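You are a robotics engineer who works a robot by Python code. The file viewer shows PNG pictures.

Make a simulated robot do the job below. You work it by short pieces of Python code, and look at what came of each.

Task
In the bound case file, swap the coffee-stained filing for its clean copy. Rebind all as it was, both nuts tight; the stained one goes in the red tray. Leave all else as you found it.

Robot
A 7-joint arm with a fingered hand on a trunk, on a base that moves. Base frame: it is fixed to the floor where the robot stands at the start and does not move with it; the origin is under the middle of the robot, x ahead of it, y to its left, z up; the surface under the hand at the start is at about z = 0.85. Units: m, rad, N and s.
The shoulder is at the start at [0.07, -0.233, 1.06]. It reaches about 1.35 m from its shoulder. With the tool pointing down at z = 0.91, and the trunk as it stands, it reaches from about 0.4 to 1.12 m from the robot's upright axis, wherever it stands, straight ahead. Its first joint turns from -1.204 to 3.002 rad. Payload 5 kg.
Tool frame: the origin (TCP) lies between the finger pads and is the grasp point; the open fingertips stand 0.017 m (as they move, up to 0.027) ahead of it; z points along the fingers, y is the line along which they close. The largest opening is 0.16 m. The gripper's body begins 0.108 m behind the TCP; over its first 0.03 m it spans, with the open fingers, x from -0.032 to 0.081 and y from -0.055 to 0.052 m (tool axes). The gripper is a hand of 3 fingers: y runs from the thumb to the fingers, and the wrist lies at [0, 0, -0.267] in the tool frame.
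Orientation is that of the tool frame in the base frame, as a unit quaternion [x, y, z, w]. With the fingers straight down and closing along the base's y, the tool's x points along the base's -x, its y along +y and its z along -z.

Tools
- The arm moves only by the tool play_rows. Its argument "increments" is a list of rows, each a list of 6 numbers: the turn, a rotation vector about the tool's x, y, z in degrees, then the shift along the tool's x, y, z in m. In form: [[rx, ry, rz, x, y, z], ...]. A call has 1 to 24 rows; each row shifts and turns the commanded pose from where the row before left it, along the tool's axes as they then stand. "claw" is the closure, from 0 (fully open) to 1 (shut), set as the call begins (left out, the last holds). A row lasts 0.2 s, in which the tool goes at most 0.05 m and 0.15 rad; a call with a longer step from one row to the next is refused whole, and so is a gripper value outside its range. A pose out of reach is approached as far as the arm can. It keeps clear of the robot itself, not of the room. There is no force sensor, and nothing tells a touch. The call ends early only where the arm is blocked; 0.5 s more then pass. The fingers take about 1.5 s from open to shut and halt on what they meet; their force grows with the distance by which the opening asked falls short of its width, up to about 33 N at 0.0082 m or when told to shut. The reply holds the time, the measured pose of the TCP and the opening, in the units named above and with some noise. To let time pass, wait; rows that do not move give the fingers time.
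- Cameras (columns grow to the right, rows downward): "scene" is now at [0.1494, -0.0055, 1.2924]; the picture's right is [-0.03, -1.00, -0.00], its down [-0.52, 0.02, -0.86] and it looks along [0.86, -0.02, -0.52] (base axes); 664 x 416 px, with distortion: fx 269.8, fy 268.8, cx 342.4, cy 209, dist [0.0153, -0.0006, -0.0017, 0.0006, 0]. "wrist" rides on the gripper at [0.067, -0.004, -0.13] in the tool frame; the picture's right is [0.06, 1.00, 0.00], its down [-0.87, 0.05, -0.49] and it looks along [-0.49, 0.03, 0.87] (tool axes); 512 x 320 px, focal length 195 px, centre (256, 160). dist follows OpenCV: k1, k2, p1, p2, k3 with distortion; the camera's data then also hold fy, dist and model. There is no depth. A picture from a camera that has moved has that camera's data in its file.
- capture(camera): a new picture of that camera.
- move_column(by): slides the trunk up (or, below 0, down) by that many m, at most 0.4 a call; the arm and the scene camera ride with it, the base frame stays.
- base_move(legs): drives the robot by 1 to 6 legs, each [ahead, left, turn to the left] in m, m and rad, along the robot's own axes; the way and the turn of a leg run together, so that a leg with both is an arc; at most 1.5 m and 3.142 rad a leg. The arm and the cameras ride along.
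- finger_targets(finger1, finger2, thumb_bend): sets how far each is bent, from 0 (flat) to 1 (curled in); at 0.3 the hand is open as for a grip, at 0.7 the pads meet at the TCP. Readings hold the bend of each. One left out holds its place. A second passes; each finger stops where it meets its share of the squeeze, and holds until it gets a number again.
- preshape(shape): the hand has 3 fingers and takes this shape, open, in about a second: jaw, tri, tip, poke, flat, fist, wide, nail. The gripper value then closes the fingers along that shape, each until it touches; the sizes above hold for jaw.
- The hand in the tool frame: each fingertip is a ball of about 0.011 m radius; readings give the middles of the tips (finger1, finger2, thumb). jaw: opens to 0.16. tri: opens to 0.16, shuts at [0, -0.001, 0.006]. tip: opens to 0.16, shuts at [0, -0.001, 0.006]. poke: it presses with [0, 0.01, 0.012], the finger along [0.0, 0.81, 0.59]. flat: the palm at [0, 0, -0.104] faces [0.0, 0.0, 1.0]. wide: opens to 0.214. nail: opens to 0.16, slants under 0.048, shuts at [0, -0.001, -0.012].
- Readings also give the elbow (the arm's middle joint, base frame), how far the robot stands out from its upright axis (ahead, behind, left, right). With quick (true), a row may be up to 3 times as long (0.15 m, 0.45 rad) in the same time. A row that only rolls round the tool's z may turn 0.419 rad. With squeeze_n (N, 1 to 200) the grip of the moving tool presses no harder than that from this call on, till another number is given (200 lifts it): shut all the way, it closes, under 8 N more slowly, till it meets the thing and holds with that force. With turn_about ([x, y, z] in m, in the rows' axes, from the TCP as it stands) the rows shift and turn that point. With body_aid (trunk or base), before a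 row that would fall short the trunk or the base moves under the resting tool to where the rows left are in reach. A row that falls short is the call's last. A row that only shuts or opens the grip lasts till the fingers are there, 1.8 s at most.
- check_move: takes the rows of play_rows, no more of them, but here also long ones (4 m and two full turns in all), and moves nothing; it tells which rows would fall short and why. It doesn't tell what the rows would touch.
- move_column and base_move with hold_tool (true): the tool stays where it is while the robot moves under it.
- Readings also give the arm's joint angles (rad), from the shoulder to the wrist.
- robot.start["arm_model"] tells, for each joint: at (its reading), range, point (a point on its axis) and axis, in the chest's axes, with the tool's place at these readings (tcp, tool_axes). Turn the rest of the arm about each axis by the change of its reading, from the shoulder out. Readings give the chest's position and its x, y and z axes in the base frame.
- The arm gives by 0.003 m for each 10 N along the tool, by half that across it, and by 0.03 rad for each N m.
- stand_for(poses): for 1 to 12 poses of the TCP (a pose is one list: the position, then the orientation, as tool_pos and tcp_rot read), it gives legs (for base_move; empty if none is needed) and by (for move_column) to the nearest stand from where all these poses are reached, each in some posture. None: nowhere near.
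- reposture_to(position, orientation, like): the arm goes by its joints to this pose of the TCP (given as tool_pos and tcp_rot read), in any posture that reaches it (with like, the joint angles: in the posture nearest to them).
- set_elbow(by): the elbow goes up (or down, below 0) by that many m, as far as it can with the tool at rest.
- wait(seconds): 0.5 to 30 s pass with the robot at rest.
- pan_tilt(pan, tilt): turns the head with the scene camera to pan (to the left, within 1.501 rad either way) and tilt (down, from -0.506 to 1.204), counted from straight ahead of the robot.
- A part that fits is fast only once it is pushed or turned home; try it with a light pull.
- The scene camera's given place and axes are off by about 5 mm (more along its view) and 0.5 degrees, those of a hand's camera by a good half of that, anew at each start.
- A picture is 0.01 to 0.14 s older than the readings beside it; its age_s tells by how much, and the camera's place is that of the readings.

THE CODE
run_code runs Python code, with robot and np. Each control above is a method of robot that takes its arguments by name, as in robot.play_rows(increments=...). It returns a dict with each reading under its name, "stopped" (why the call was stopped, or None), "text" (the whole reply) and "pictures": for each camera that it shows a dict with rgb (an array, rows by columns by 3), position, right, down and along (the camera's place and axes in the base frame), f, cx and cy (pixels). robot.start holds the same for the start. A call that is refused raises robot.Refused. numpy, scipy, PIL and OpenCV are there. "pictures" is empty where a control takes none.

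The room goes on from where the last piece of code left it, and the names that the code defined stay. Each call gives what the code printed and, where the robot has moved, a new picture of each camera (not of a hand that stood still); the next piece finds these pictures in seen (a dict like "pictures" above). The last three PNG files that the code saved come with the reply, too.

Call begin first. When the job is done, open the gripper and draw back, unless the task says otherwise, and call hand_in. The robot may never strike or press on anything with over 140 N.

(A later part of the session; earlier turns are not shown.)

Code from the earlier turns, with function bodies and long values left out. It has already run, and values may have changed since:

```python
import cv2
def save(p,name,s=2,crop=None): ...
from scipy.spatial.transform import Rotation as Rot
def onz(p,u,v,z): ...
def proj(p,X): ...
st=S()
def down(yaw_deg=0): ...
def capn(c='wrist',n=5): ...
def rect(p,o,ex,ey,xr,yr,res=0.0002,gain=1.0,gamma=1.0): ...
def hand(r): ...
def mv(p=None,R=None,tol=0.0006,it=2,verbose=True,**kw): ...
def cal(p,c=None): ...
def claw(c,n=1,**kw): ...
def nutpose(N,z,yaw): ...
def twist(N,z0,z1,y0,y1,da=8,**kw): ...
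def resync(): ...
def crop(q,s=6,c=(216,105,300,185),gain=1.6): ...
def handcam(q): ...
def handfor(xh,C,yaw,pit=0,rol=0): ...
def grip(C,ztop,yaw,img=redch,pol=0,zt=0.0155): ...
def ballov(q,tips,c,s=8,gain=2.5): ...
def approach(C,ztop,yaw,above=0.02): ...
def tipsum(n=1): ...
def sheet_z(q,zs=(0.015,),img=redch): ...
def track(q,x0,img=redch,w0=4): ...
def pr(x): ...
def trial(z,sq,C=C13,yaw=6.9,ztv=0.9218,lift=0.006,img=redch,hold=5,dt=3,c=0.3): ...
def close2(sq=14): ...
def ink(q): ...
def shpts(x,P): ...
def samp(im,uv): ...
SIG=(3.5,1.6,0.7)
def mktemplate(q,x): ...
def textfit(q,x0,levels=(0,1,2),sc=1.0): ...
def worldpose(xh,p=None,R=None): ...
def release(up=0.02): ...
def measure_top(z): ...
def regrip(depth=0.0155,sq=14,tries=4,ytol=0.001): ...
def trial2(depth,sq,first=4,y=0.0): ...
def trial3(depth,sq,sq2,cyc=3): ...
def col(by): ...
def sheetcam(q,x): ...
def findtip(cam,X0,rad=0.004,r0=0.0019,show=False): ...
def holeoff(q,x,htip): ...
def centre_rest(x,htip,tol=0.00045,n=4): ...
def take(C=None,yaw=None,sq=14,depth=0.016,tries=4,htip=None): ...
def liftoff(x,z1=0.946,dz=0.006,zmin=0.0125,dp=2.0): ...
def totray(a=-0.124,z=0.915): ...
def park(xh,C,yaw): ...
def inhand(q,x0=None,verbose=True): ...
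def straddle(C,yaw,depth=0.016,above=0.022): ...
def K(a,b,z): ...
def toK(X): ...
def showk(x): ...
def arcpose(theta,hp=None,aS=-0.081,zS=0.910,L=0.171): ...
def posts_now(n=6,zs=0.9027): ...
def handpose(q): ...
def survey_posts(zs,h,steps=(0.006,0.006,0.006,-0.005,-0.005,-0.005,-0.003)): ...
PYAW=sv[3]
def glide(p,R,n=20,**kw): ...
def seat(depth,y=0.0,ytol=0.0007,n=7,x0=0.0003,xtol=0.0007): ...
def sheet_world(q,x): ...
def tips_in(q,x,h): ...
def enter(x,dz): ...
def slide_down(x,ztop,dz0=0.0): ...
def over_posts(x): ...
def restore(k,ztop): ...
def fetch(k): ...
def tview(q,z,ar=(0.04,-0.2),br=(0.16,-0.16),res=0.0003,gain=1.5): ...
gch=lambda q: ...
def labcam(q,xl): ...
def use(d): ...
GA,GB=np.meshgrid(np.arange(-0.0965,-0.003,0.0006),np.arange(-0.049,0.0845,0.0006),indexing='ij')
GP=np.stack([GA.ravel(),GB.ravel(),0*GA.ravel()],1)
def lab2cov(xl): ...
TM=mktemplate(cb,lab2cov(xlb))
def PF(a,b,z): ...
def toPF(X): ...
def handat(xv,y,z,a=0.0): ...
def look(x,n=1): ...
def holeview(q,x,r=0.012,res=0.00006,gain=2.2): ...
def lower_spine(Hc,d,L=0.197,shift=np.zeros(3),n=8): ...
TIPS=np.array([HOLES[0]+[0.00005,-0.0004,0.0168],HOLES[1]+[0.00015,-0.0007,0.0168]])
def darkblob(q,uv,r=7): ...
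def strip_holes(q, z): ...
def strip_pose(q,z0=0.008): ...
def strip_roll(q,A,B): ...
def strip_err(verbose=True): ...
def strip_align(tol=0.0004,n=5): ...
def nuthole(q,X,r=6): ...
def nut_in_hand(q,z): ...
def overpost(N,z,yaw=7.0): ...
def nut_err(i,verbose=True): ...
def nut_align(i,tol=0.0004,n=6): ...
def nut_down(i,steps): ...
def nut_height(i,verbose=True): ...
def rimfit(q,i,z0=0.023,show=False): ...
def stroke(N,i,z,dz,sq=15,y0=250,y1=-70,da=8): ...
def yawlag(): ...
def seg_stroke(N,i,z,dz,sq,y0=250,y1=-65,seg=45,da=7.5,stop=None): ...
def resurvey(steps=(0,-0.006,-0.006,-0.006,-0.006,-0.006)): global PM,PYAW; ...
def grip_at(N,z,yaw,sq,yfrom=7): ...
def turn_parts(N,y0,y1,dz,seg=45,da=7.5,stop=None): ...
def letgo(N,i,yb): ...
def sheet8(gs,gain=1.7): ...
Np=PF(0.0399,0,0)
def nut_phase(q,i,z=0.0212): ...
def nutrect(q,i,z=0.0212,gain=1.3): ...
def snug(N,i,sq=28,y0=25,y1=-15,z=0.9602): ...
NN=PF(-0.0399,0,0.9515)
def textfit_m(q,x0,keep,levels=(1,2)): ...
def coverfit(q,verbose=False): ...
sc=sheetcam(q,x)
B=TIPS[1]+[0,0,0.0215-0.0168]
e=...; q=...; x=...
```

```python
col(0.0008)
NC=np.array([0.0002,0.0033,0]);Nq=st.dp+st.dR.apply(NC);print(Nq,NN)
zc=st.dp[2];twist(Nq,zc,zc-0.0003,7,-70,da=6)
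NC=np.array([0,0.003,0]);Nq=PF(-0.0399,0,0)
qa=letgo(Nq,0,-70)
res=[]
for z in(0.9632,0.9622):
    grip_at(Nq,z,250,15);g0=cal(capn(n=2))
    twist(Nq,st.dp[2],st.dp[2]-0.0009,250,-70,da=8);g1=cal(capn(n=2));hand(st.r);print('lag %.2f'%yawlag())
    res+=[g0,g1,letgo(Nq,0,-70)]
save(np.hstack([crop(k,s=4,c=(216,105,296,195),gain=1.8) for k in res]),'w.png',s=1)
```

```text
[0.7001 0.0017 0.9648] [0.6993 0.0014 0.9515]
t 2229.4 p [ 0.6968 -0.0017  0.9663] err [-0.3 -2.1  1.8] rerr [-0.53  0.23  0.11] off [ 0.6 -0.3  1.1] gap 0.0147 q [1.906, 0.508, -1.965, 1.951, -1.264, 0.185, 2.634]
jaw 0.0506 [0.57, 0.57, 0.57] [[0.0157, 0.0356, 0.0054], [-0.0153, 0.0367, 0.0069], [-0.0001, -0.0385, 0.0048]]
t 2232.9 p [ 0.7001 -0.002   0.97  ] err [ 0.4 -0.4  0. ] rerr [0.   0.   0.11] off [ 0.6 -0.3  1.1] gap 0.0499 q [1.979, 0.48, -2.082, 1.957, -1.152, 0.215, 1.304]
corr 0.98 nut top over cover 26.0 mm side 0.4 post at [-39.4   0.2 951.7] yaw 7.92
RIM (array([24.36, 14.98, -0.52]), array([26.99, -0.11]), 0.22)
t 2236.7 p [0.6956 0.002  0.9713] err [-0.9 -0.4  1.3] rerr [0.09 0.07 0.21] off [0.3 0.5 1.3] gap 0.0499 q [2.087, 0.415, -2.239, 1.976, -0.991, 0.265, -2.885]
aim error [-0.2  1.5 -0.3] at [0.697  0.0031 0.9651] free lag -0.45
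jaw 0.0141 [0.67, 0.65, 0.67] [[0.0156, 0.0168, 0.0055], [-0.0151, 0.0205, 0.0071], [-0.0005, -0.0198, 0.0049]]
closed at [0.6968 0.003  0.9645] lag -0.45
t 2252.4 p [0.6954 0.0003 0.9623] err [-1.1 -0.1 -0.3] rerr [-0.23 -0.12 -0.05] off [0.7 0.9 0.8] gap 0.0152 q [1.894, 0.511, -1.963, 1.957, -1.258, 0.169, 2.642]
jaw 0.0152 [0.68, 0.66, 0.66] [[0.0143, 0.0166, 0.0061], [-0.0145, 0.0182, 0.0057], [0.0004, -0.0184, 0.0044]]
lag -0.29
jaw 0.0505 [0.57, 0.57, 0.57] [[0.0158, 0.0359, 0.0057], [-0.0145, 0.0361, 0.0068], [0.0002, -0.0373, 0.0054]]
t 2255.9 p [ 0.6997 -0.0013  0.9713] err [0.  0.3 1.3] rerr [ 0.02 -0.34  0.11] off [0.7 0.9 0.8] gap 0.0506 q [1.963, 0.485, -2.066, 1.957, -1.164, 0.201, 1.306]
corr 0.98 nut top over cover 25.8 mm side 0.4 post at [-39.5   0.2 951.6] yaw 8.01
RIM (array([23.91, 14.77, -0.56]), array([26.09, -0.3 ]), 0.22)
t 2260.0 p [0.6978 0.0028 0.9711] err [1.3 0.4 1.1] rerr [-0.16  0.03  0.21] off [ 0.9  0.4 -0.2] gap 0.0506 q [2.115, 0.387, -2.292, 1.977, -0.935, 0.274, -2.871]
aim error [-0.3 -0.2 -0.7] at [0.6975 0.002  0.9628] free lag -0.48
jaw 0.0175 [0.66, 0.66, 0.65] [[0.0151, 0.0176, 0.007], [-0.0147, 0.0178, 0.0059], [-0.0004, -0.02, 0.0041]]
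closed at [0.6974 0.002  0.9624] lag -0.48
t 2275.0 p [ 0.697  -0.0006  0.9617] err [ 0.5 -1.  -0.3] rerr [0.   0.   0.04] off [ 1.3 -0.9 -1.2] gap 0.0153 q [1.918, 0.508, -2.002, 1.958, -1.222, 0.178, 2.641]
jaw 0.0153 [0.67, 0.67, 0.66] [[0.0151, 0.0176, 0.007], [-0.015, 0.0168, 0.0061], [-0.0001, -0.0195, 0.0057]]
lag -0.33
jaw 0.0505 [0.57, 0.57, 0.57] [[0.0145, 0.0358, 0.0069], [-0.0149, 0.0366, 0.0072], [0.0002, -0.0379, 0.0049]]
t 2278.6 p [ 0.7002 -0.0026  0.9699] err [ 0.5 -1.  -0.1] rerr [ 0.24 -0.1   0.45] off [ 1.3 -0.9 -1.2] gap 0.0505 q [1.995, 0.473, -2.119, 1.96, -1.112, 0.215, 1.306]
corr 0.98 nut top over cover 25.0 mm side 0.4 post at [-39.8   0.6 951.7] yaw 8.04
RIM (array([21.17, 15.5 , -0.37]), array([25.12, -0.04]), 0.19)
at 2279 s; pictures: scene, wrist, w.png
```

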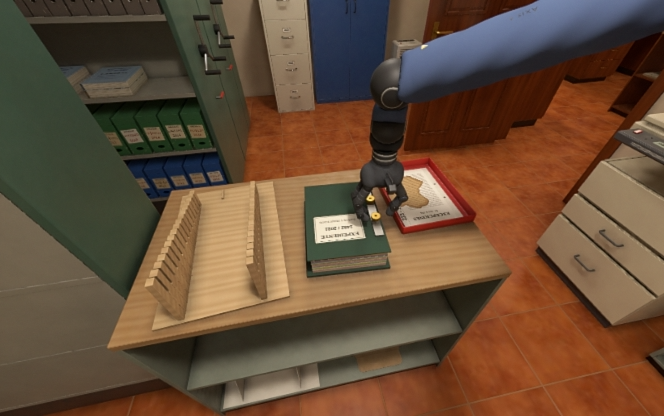

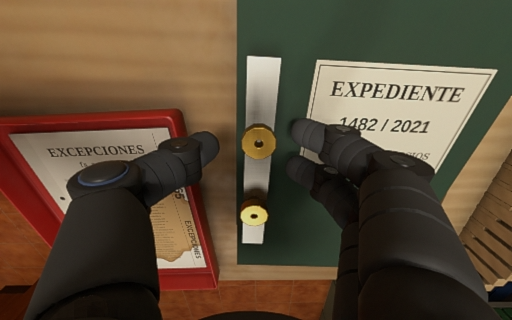

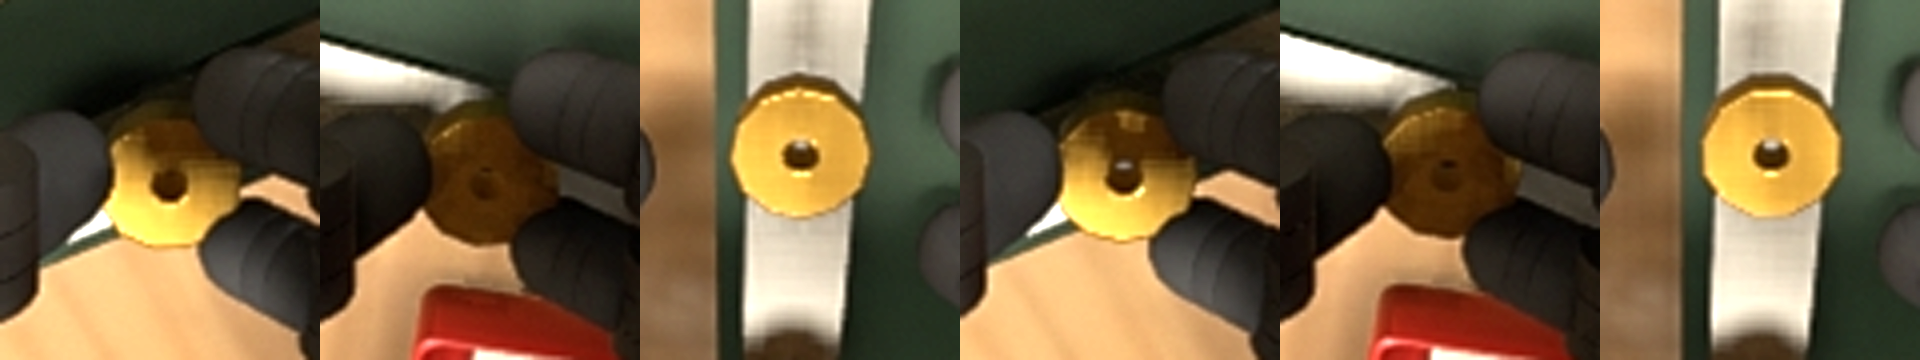

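```python
grip_at(Nq,0.9615,250,15)
twist(Nq,st.dp[2],st.dp[2]-0.0008,250,-70,da=8);hand(st.r);print('lag %.2f'%yawlag())
qb=letgo(Nq,0,-70)
grip_at(Nq,0.9608,250,17)
gs,yb=turn_parts(Nq,250,-65,0.0005,stop=1.0)
qc=letgo(Nq,0,yb)
save(sheet8(gs),'w.png',s=1)
```

```text
t 2282.4 p [0.6967 0.0012 0.9696] err [ 0.2 -1.2 -0.4] rerr [-0.13  0.19  0.21] off [ 0.7  0.1 -1.2] gap 0.0505 q [2.105, 0.394, -2.283, 1.977, -0.946, 0.269, -2.876]
aim error [0.9 1.4 0.9] at [0.6971 0.003  0.961 ] free lag 0.02
jaw 0.0159 [0.68, 0.66, 0.66] [[0.015, 0.0161, 0.0058], [-0.0151, 0.0196, 0.006], [-0.0006, -0.0188, 0.0052]]
closed at [0.6968 0.0031 0.9606] lag 0.02
t 2297.3 p [0.6955 0.0016 0.9592] err [-1.   1.2 -0.6] rerr [ 0.16  0.03 -0.46] off [ 1.8  0.7 -0.3] gap 0.0146 q [1.901, 0.508, -1.986, 1.953, -1.234, 0.171, 2.646]
jaw 0.0146 [0.68, 0.66, 0.66] [[0.0151, 0.015, 0.0059], [-0.0149, 0.0183, 0.0061], [0.0009, -0.02, 0.0059]]
lag -0.49
jaw 0.0496 [0.57, 0.57, 0.58] [[0.016, 0.0362, 0.0067], [-0.0147, 0.0354, 0.0066], [0.0003, -0.0377, 0.0047]]
t 2300.6 p [ 0.7024 -0.0017  0.9709] err [ 2.7 -0.1  0.9] rerr [-0.1  -0.24 -0.  ] off [ 1.8  0.7 -0.3] gap 0.05 q [1.981, 0.475, -2.096, 1.957, -1.136, 0.208, 1.311]
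corr 0.98 nut top over cover 24.4 mm side 0.4 post at [-39.   -0.2 951.1] yaw 7.97
RIM (array([21.34, 14.96, -0.4 ]), array([23.99, -0.14]), 0.26)
t 2304.5 p [0.6946 0.0038 0.97  ] err [-1.9  1.4  0. ] rerr [0.25 0.04 0.37] off [-0.9  0.8 -1.1] gap 0.05 q [2.093, 0.407, -2.258, 1.981, -0.967, 0.258, -2.88]
aim error [ 1.1  0.3 -0. ] at [0.6977 0.001  0.96  ] free lag 0.04
jaw 0.0166 [0.67, 0.66, 0.65] [[0.0144, 0.0163, 0.0057], [-0.0153, 0.0176, 0.0062], [-0.0002, -0.0205, 0.0046]]
closed at [0.6976 0.0011 0.9597] lag 0.04
t 2311.7 p [0.6996 0.0038 0.9595] err [ 1.5 -0.3 -1.2] rerr [-0.2  -0.16 -0.51] off [ 2.1 -0.5 -1.9] gap 0.0158 q [2.04, 0.431, -2.187, 1.965, -1.045, 0.234, -2.105]
   yaw 205.0 lag -0.53 0.0158
t 2313.3 p [0.7008 0.0041 0.9596] err [ 0.4 -0.1 -1.1] rerr [-0.27 -0.19 -0.51] off [ 2.1 -0.5 -1.9] gap 0.0162 q [1.991, 0.459, -2.115, 1.953, -1.117, 0.215, -1.34]
   yaw 160.0 lag -0.52 0.0162
t 2314.9 p [0.7023 0.0007 0.9599] err [ 0.2 -2.  -0.7] rerr [-0.5  -0.36 -0.09] off [ 2.1 -0.5 -1.9] gap 0.0149 q [1.937, 0.483, -2.039, 1.944, -1.194, 0.187, -0.583]
   yaw 115.0 lag -0.11 0.0149
t 2316.5 p [ 0.7019 -0.0002  0.9592] err [-0.3 -0.6 -1.3] rerr [-0.22 -0.29 -0.52] off [ 2.1 -0.5 -1.9] gap 0.0148 q [1.901, 0.504, -1.983, 1.944, -1.243, 0.169, 0.195]
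   yaw 70.0 lag -0.54 0.0148
t 2318.4 p [ 0.6998 -0.0031  0.9592] err [-0.8 -1.8 -1.3] rerr [-0.2  -0.16 -0.29] off [ 2.1 -0.5 -1.9] gap 0.0147 q [1.901, 0.508, -1.984, 1.946, -1.241, 0.171, 0.977]
   yaw 25.0 lag -0.30 0.0147
t 2319.9 p [ 0.6981 -0.002   0.9602] err [-0.2 -0.6 -0.2] rerr [ 0.05 -0.36 -0.39] off [ 2.1 -0.5 -1.9] gap 0.0148 q [1.894, 0.513, -1.977, 1.953, -1.243, 0.161, 1.768]
   yaw -20.0 lag -0.41 0.0148
t 2321.4 p [0.6984 0.0008 0.9598] err [ 1.8  0.7 -0.5] rerr [ 0.1  -0.06 -0.25] off [ 2.1 -0.5 -1.9] gap 0.0145 q [1.899, 0.511, -1.979, 1.955, -1.239, 0.169, 2.553]
   yaw -65.0 lag -0.26 0.0145
jaw 0.0506 [0.57, 0.57, 0.58] [[0.0144, 0.0365, 0.0067], [-0.0149, 0.0365, 0.0063], [-0.0002, -0.0379, 0.005]]
t 2324.9 p [ 0.7006 -0.0026  0.9695] err [ 0.9 -1.  -0.5] rerr [ 0.01 -0.11 -0.  ] off [ 2.1 -0.5 -1.9] gap 0.0506 q [1.97, 0.482, -2.086, 1.957, -1.147, 0.202, 1.306]
corr 0.98 nut top over cover 23.7 mm side 0.3 post at [-39.4  -0.3 951.3] yaw 8.02
RIM (array([19.99, 15.2 , -0.39]), array([23.14, -0.12]), 0.2)
at 2325 s; pictures: scene, wrist, w.png
```

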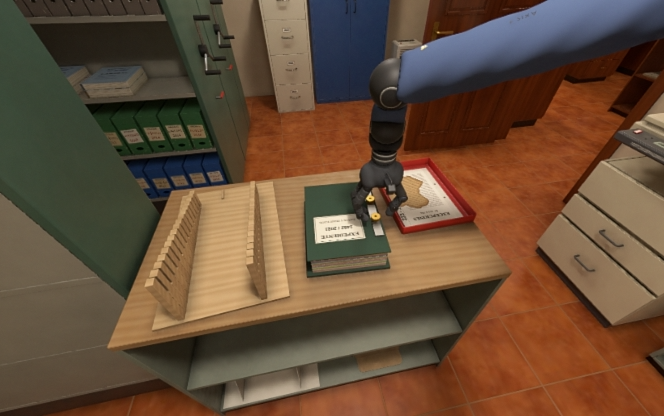

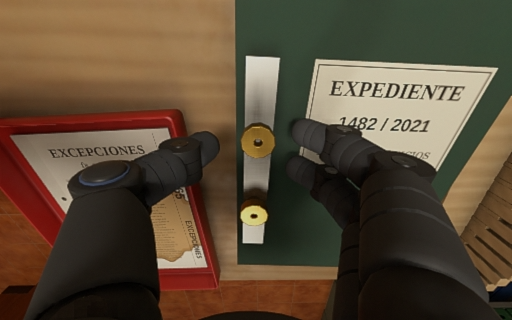

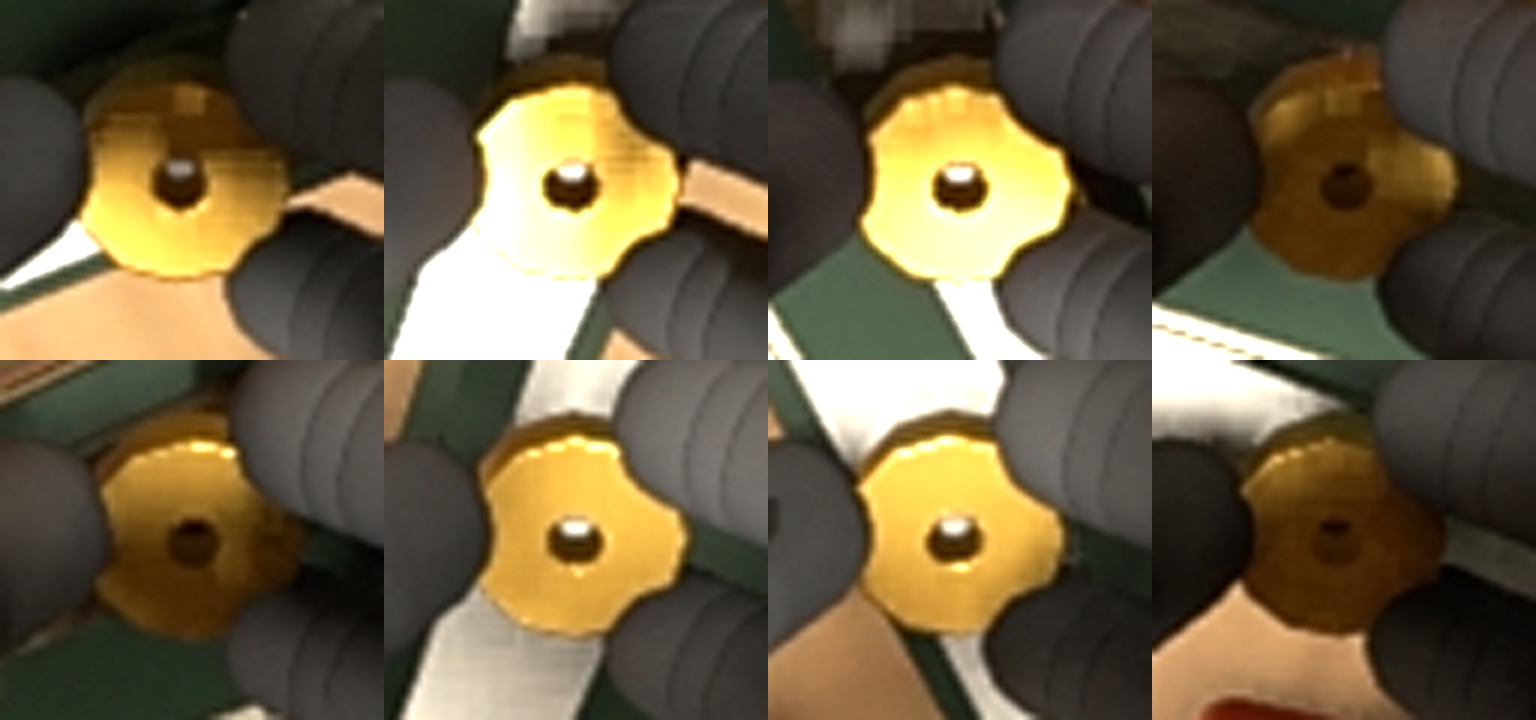

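```python
grip_at(Nq,0.9605,180,20)
gs=[cal(capn(n=2))];z=st.dp[2];ys=np.arange(180,-71,-25);e0=(st.p-st.dp)[:2].copy()
for a,b in zip(ys[:-1],ys[1:]):
    twist(Nq,z,z,a,b,da=6.3);gs.append(cal(capn(n=2)));t=np.array(st.r['fingertips'])
    print('   yaw',b,'lag %.2f'%yawlag(),np.round(t[:,:2]*1e3,1).tolist())
    if t[0,1]<0.0115 or np.linalg.norm((st.p-st.dp)[:2]-e0)>0.0045: print('bites');break
claw(0.68);col(0.009);resync();mv(*nutpose(Nq,0.970,7),it=2,verbose=False)
qd,h=nut_height(0);print('RIM',rimfit(qd,0,0.022),'PHASE',nut_phase(qd,0))
save(sheet8(gs[-8:]),'w.png',s=1)
```

```text
t 2328.2 p [0.6987 0.004  0.9701] err [-0.6 -0.4  0.1] rerr [ 0.    0.11 -0.11] off [ 1.2  0.7 -1.5] gap 0.0506 q [2.162, 0.34, -2.374, 1.976, -0.845, 0.3, -1.623]
aim error [-0.   0.4  0.4] at [0.6993 0.0037 0.9619] free lag -0.37
jaw 0.0169 [0.66, 0.65, 0.66] [[0.0148, 0.0188, 0.0065], [-0.0152, 0.02, 0.0065], [-0.0004, -0.0194, 0.0052]]
closed at [0.6998 0.0053 0.9593] lag -0.49
t 2336.0 p [0.7021 0.0026 0.9613] err [ 1.5 -1.5  1.2] rerr [ 0.07  0.34 -0.18] off [ 2.  -0.  -1.7] gap 0.0169 q [2.028, 0.442, -2.168, 1.955, -1.063, 0.243, -1.25]
   yaw 155 lag -0.44 [[15.3, 17.6], [-15.2, 20.0], [-0.4, -19.4]]
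t 2337.3 p [0.703  0.0021 0.9619] err [ 1.4 -1.2  1.8] rerr [0.15 0.06 0.1 ] off [ 2.  -0.  -1.7] gap 0.0165 q [1.995, 0.461, -2.119, 1.951, -1.112, 0.222, -0.833]
   yaw 130 lag -0.16 [[15.3, 17.6], [-15.2, 20.0], [-0.4, -19.4]]
t 2338.5 p [0.7029 0.0006 0.9619] err [ 0.7 -1.6  1.8] rerr [-0.   -0.   -0.14] off [ 2.  -0.  -1.7] gap 0.0169 q [1.969, 0.473, -2.082, 1.946, -1.148, 0.211, -0.403]
   yaw 105 lag -0.39 [[15.3, 17.6], [-14.5, 18.8], [-0.3, -18.1]]
t 2339.6 p [ 0.7014 -0.0004  0.9604] err [-0.9 -1.3  0.3] rerr [0.18 0.15 0.02] off [ 2.  -0.  -1.7] gap 0.0169 q [1.944, 0.489, -2.046, 1.946, -1.183, 0.199, 0.019]
   yaw 80 lag -0.24 [[15.3, 17.6], [-14.5, 18.8], [-0.3, -18.1]]
t 2340.7 p [ 0.7018 -0.002   0.9616] err [ 0.  -1.7  1.5] rerr [0.05 0.15 0.38] off [ 2.  -0.  -1.7] gap 0.017 q [1.923, 0.501, -2.012, 1.944, -1.216, 0.188, 0.443]
   yaw 55 lag 0.13 [[14.9, 15.8], [-14.5, 18.8], [-0.3, -18.1]]
t 2341.8 p [ 0.6993 -0.0048  0.9603] err [-1.5 -3.6  0.2] rerr [0.02 0.36 0.27] off [ 2.  -0.  -1.7] gap 0.0168 q [1.894, 0.513, -1.972, 1.944, -1.253, 0.176, 0.873]
   yaw 30 lag 0.01 [[14.1, 13.1], [-14.4, 20.3], [-0.3, -18.1]]
bites
jaw 0.052 [0.57, 0.57, 0.57] [[0.014, 0.0368, 0.0059], [-0.0157, 0.0355, 0.0057], [-0.0005, -0.0382, 0.005]]
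corr 0.98 nut top over cover 23.7 mm side 0.4 post at [-39.5   1.  951.3] yaw 8.1
RIM (array([19.84, 15.17, -0.36]), array([22.85, -0.09]), 0.28) PHASE (4.9, 0.23)
at 2347 s; pictures: scene, wrist, w.png
```

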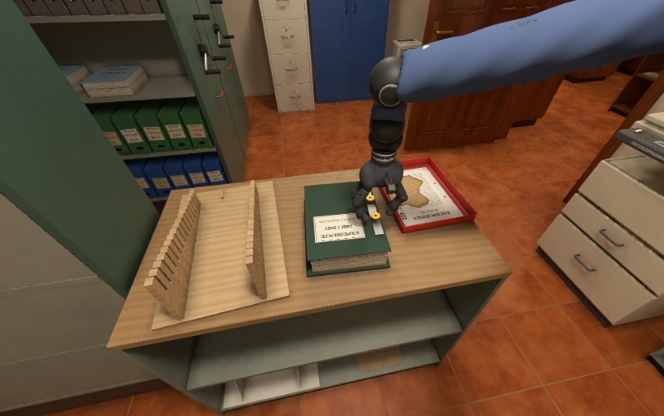

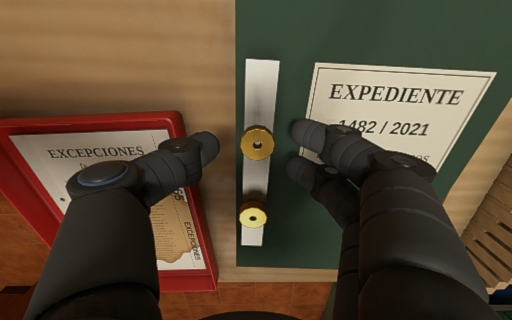

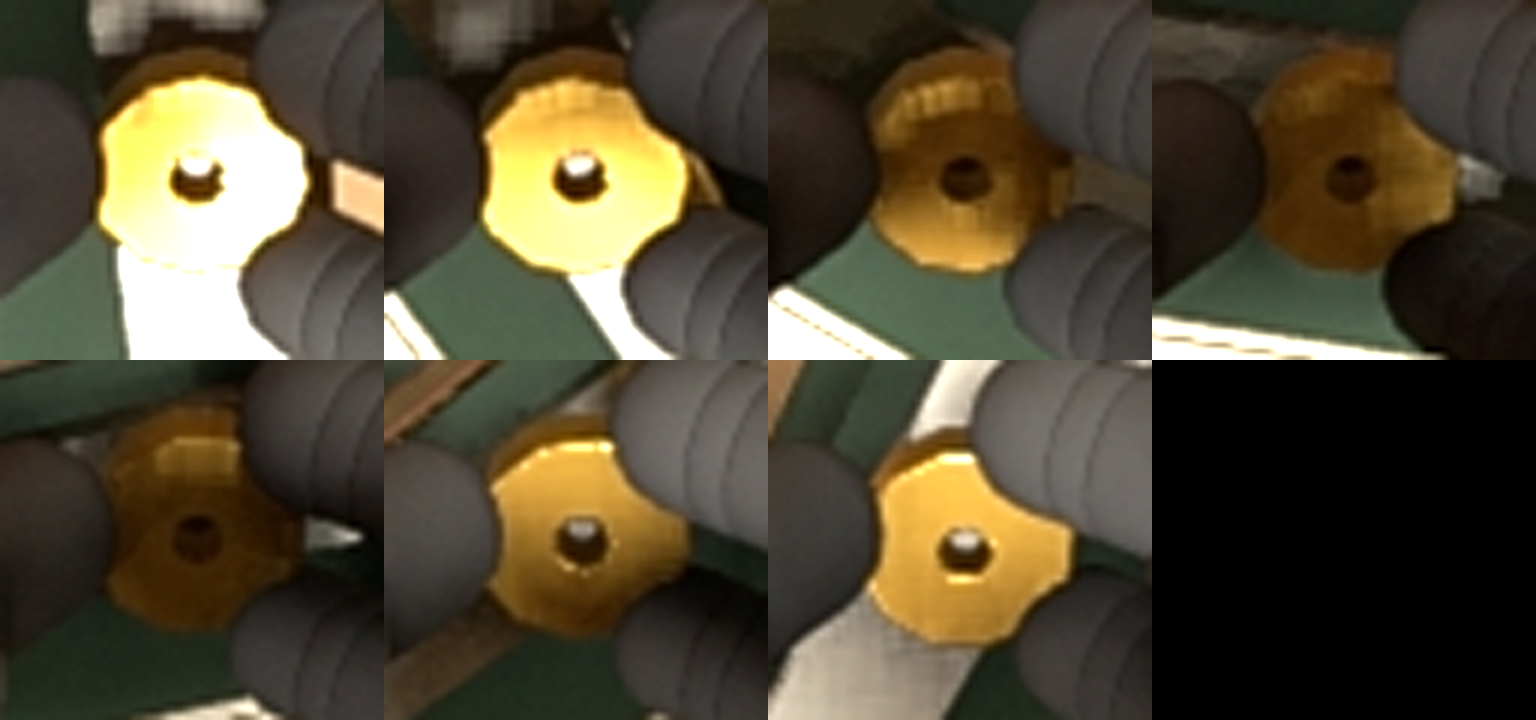

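```python
gs,qe=snug(Nq,0)
save(sheet8(gs,1.4),'w.png',s=1);save(np.hstack([nutrect(qd,0),nutrect(qe,0)]),'n.png',s=1.5)
```

```text
t 2348.6 p [ 0.7013 -0.0025  0.9689] err [ 0.7 -1.2 -1.1] rerr [0.   0.   0.07] off [1.  0.2 0.1] gap 0.0516 q [1.937, 0.497, -2.033, 1.951, -1.194, 0.188, 0.979]
aim error [-0.9  0.1 -0. ] at [ 0.7003 -0.001   0.9601] free lag -0.21
jaw 0.0189 [0.67, 0.67, 0.65] [[0.015, 0.0178, 0.0056], [-0.0151, 0.0177, 0.0056], [0.0002, -0.0211, 0.0037]]
closed at [ 0.7003 -0.0009  0.9596] lag -0.34
t 2355.9 p [ 0.6999 -0.0013  0.9597] err [-0.2  0.2 -0.5] rerr [0.08 0.24 0.06] off [0.2 1.2 0.4] gap 0.0183 q [1.925, 0.501, -2.018, 1.95, -1.208, 0.19, 1.15]
   yaw 15.0 lag -0.10 0.0183
t 2356.9 p [ 0.6984 -0.002   0.9591] err [-1.2 -0.4 -1.1] rerr [0.09 0.46 0.62] off [0.2 1.2 0.4] gap 0.0183 q [1.913, 0.506, -1.998, 1.95, -1.227, 0.185, 1.312]
   yaw 5.0 lag 0.45 0.0183
t 2357.7 p [ 0.6963 -0.002   0.9599] err [-2.8 -0.4 -0.3] rerr [-0.34  0.13  0.99] off [0.2 1.2 0.4] gap 0.0183 q [1.906, 0.504, -1.991, 1.951, -1.236, 0.178, 1.485]
   yaw -5.0 lag 0.82 0.0183
t 2358.7 p [ 0.6946 -0.0006  0.9603] err [-4.   0.9  0.1] rerr [-0.21  0.14  0.41] off [0.2 1.2 0.4] gap 0.0183 q [1.894, 0.51, -1.97, 1.953, -1.255, 0.169, 1.669]
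   yaw -15.0 lag 0.24 0.0183
jaw 0.0512 [0.57, 0.57, 0.57] [[0.0144, 0.0362, 0.0065], [-0.0147, 0.0357, 0.0068], [0.0003, -0.0376, 0.0047]]
corr 0.98 nut top over cover 23.6 mm side 0.3 post at [-40.2   0.5 952. ] yaw 8.09
RIM (array([20.32, 15.  , -0.41]), array([22.96, -0.32]), 0.24) PHASE (5.8, 0.14)
at 2364 s; pictures: scene, wrist, w.png, n.png
```

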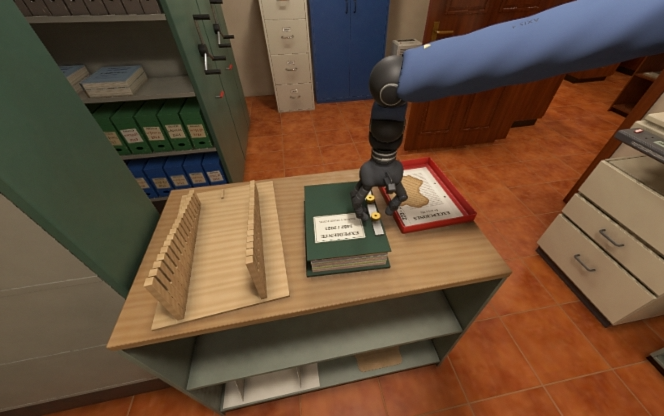

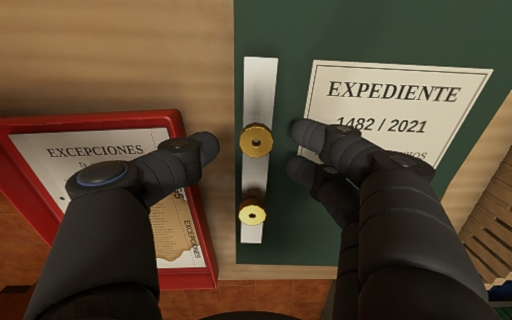

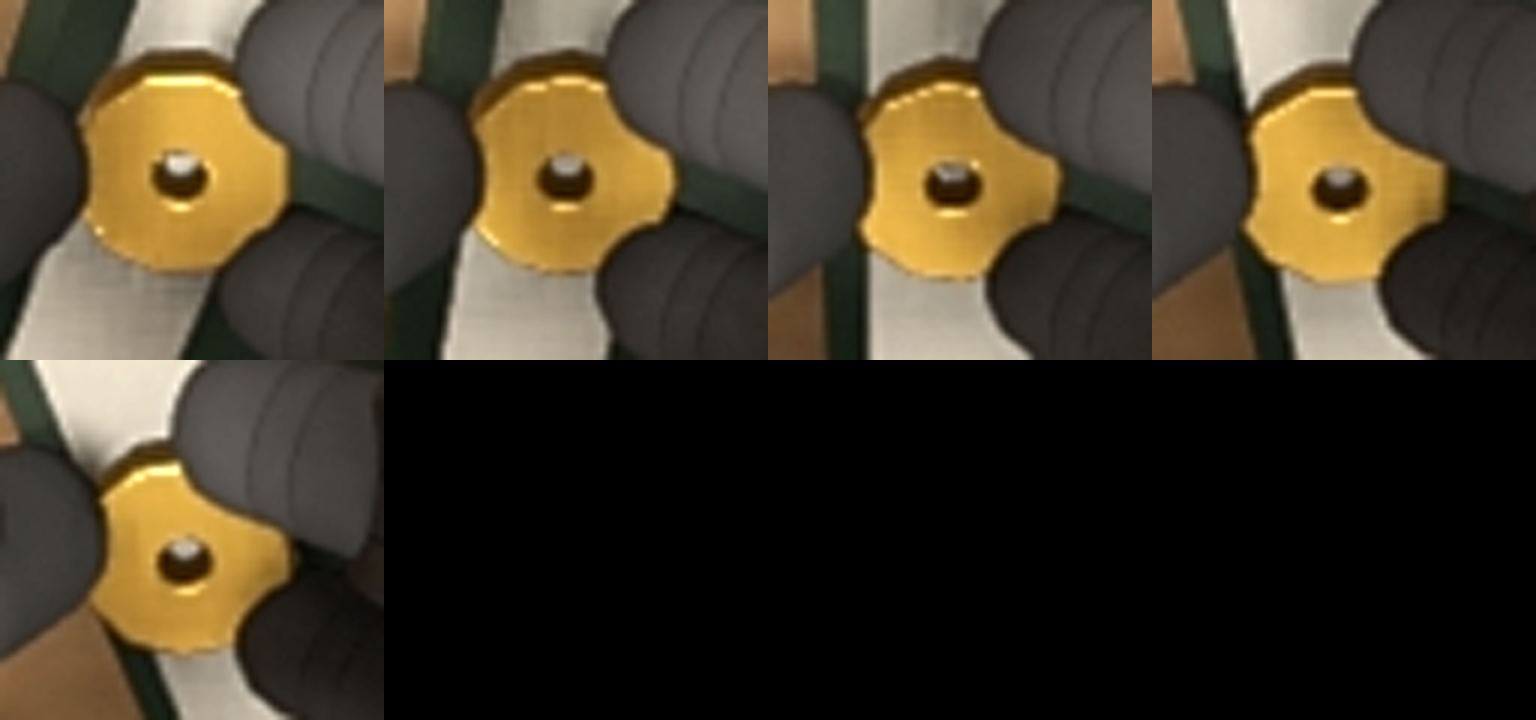

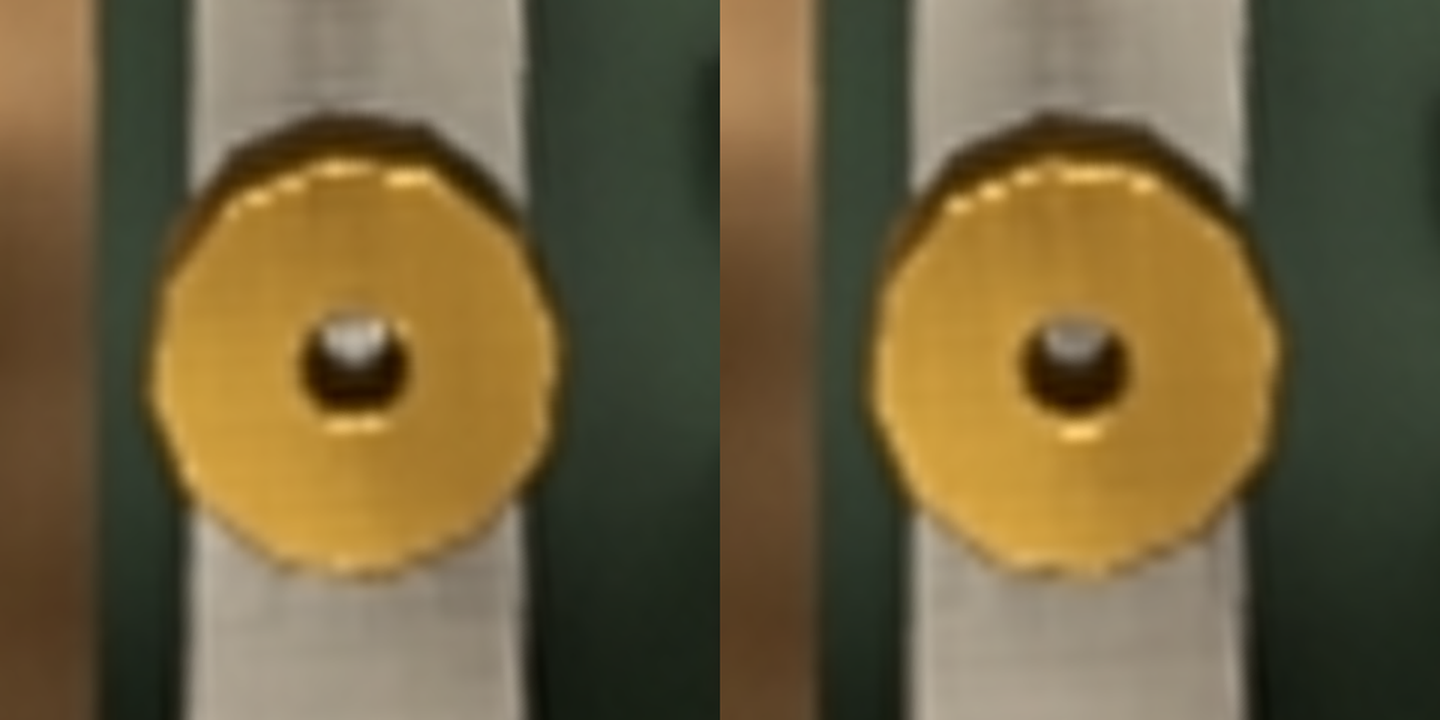

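```python
mv(st.dp+[0,0,0.015],it=0,step=0.008,verbose=False)
mv(*nutpose(Np,0.985,7),it=0,step=0.02,verbose=False);col(-0.012)
qf,h=nut_height(1);print('far RIM',rimfit(qf,1,0.022),'PHASE',nut_phase(qf,1))
mv(st.dp+[0,0,0.07],it=0,step=0.02,verbose=False)
claw(0.0,squeeze_n=30)
mv(PF(-0.13,0.0,1.03),down(8),it=0,step=0.025)
q=cal(capn(n=4));save(q,'w.png',s=2.5);save(crop(q,s=9,c=(200,150,310,270),gain=1.7),'n.png',s=1)
mv(PF(-0.03,0.02,1.15),down(8),it=0,step=0.025)
q=cal(capn(n=3));save(q,'top.png',s=2.5)
```

```text
corr 0.99 nut top over cover 23.4 mm side 0.3 post at [ 40.2   0.5 951.2] yaw 8.05
far RIM (array([19.15, 15.26, -0.13]), array([22.51,  0.11]), 0.25) PHASE (6.3, 0.22)
jaw 0.1583 [0.3, 0.31, 0.31] [[0.0152, 0.0896, 0.0059], [-0.0143, 0.0903, 0.0064], [0.0, -0.0916, 0.0045]]
t 2371.1 p [ 0.6111 -0.0121  1.0312] err [ 1.  -1.3  1.2] rerr [-0.12  0.11  0.02] off [ 1.3 -1.   1.2] gap 0.1584 q [2.077, 0.559, -1.993, 2.18, -1.218, 0.265, 1.436]
t 2372.9 p [0.7068 0.0211 1.1513] err [ 0.4 -1.4  1.3] rerr [-0.12  0.11  0.02] off [ 1.3 -1.   1.2] gap 0.1584 q [2.227, 0.442, -2.019, 1.895, -1.25, 0.508, 1.26]
at 2373 s; pictures: scene, wrist, w.png, n.png, top.png
```

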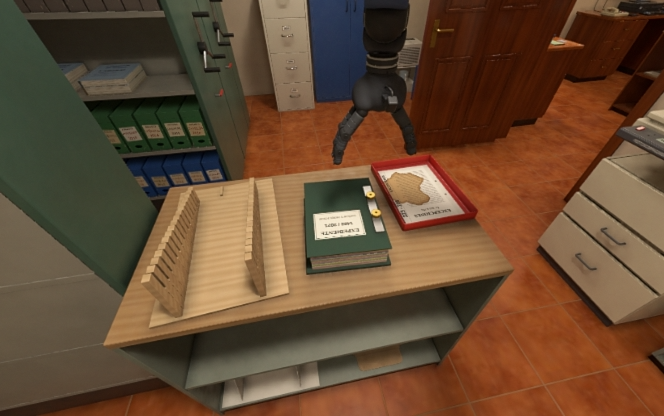

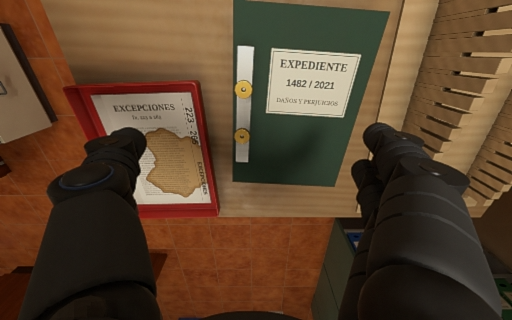

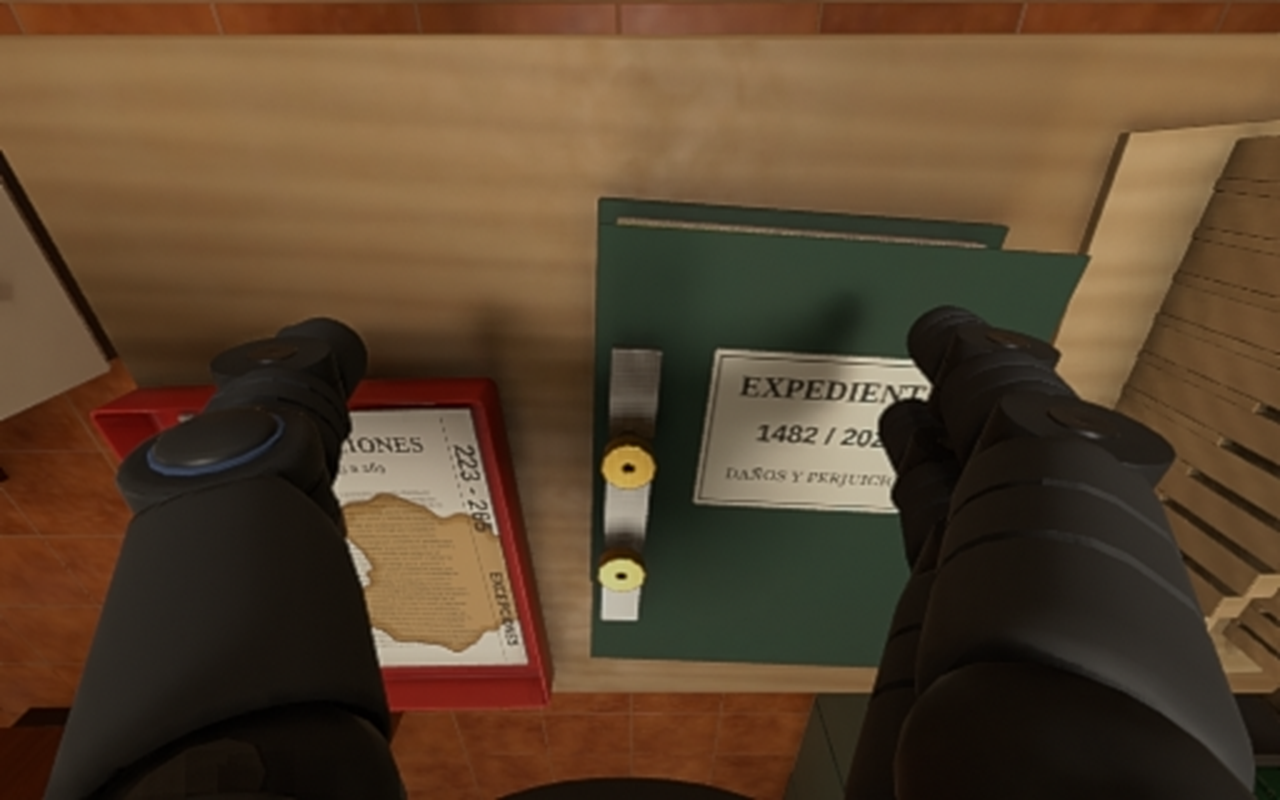

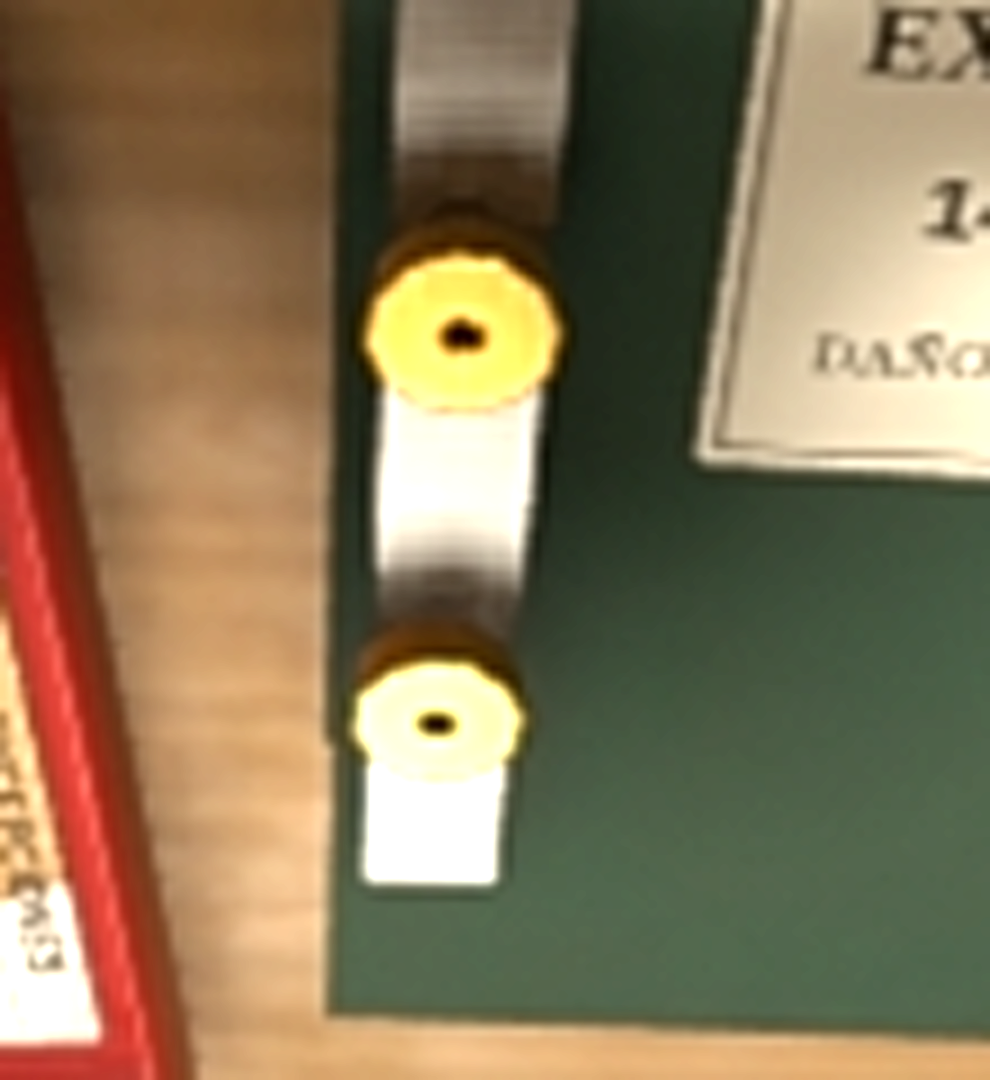

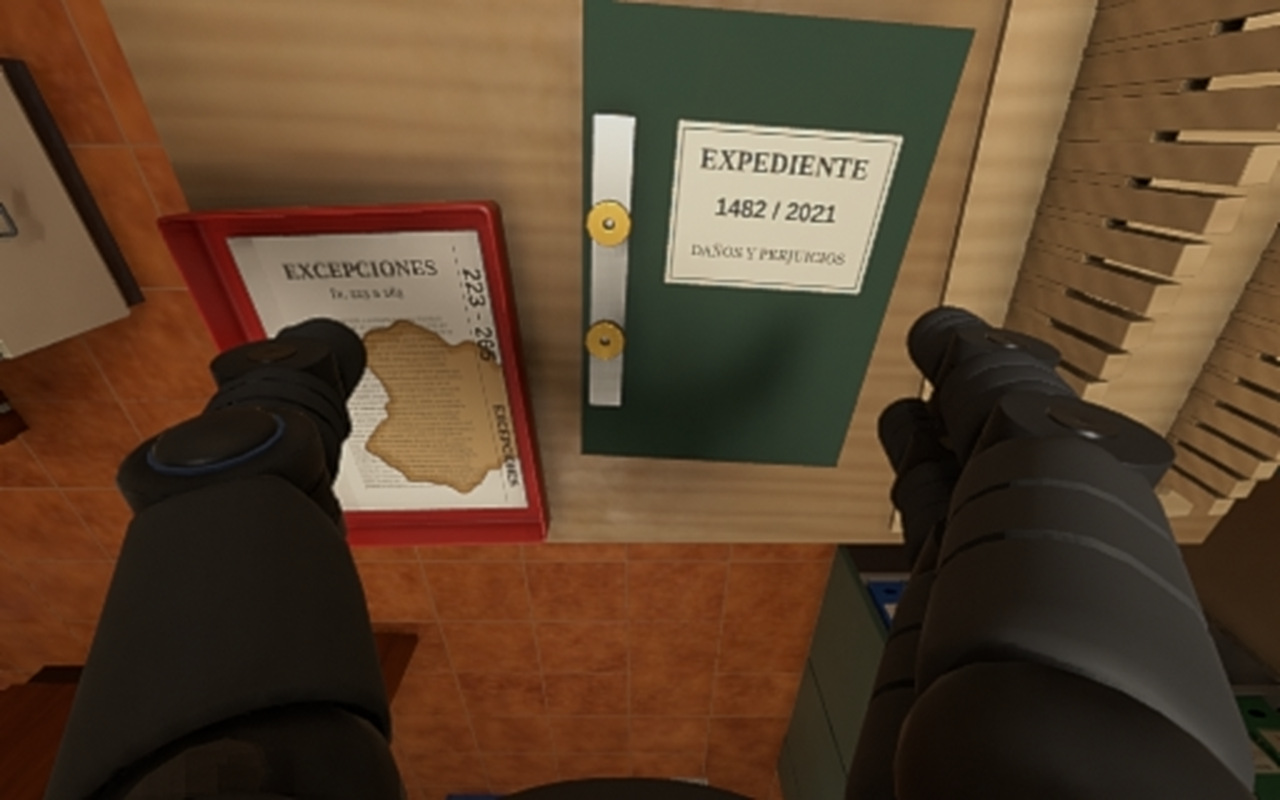

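```python
mv([0.62,-0.10,1.22],down(8),it=0,step=0.03)
p1=capn('scene',3);p0=robot.start['pictures']['scene']
def top(p,z): return rect(p,[0.75,0.2,z],[0,-1,0],[-1,0,0],(-0.65,0.65),(-0.36,0.36),res=0.0011,gain=1.3)
save(np.vstack([top(p0,0.935),top(p1,0.935)]),'cmp.png',s=1)
save(np.vstack([p0['rgb'],p1['rgb']]),'raw.png',s=1.7)
```

```text
t 2374.6 p [ 0.6198 -0.1012  1.22  ] err [-0.2 -1.2  0. ] rerr [-0.01  0.11  0.02] off [ 1.3 -1.   1.2] gap 0.1584 q [2.452, 0.667, -2.096, 2.105, -1.293, 0.602, 1.201]
at 2375 s; pictures: scene, wrist, cmp.png, raw.png
```

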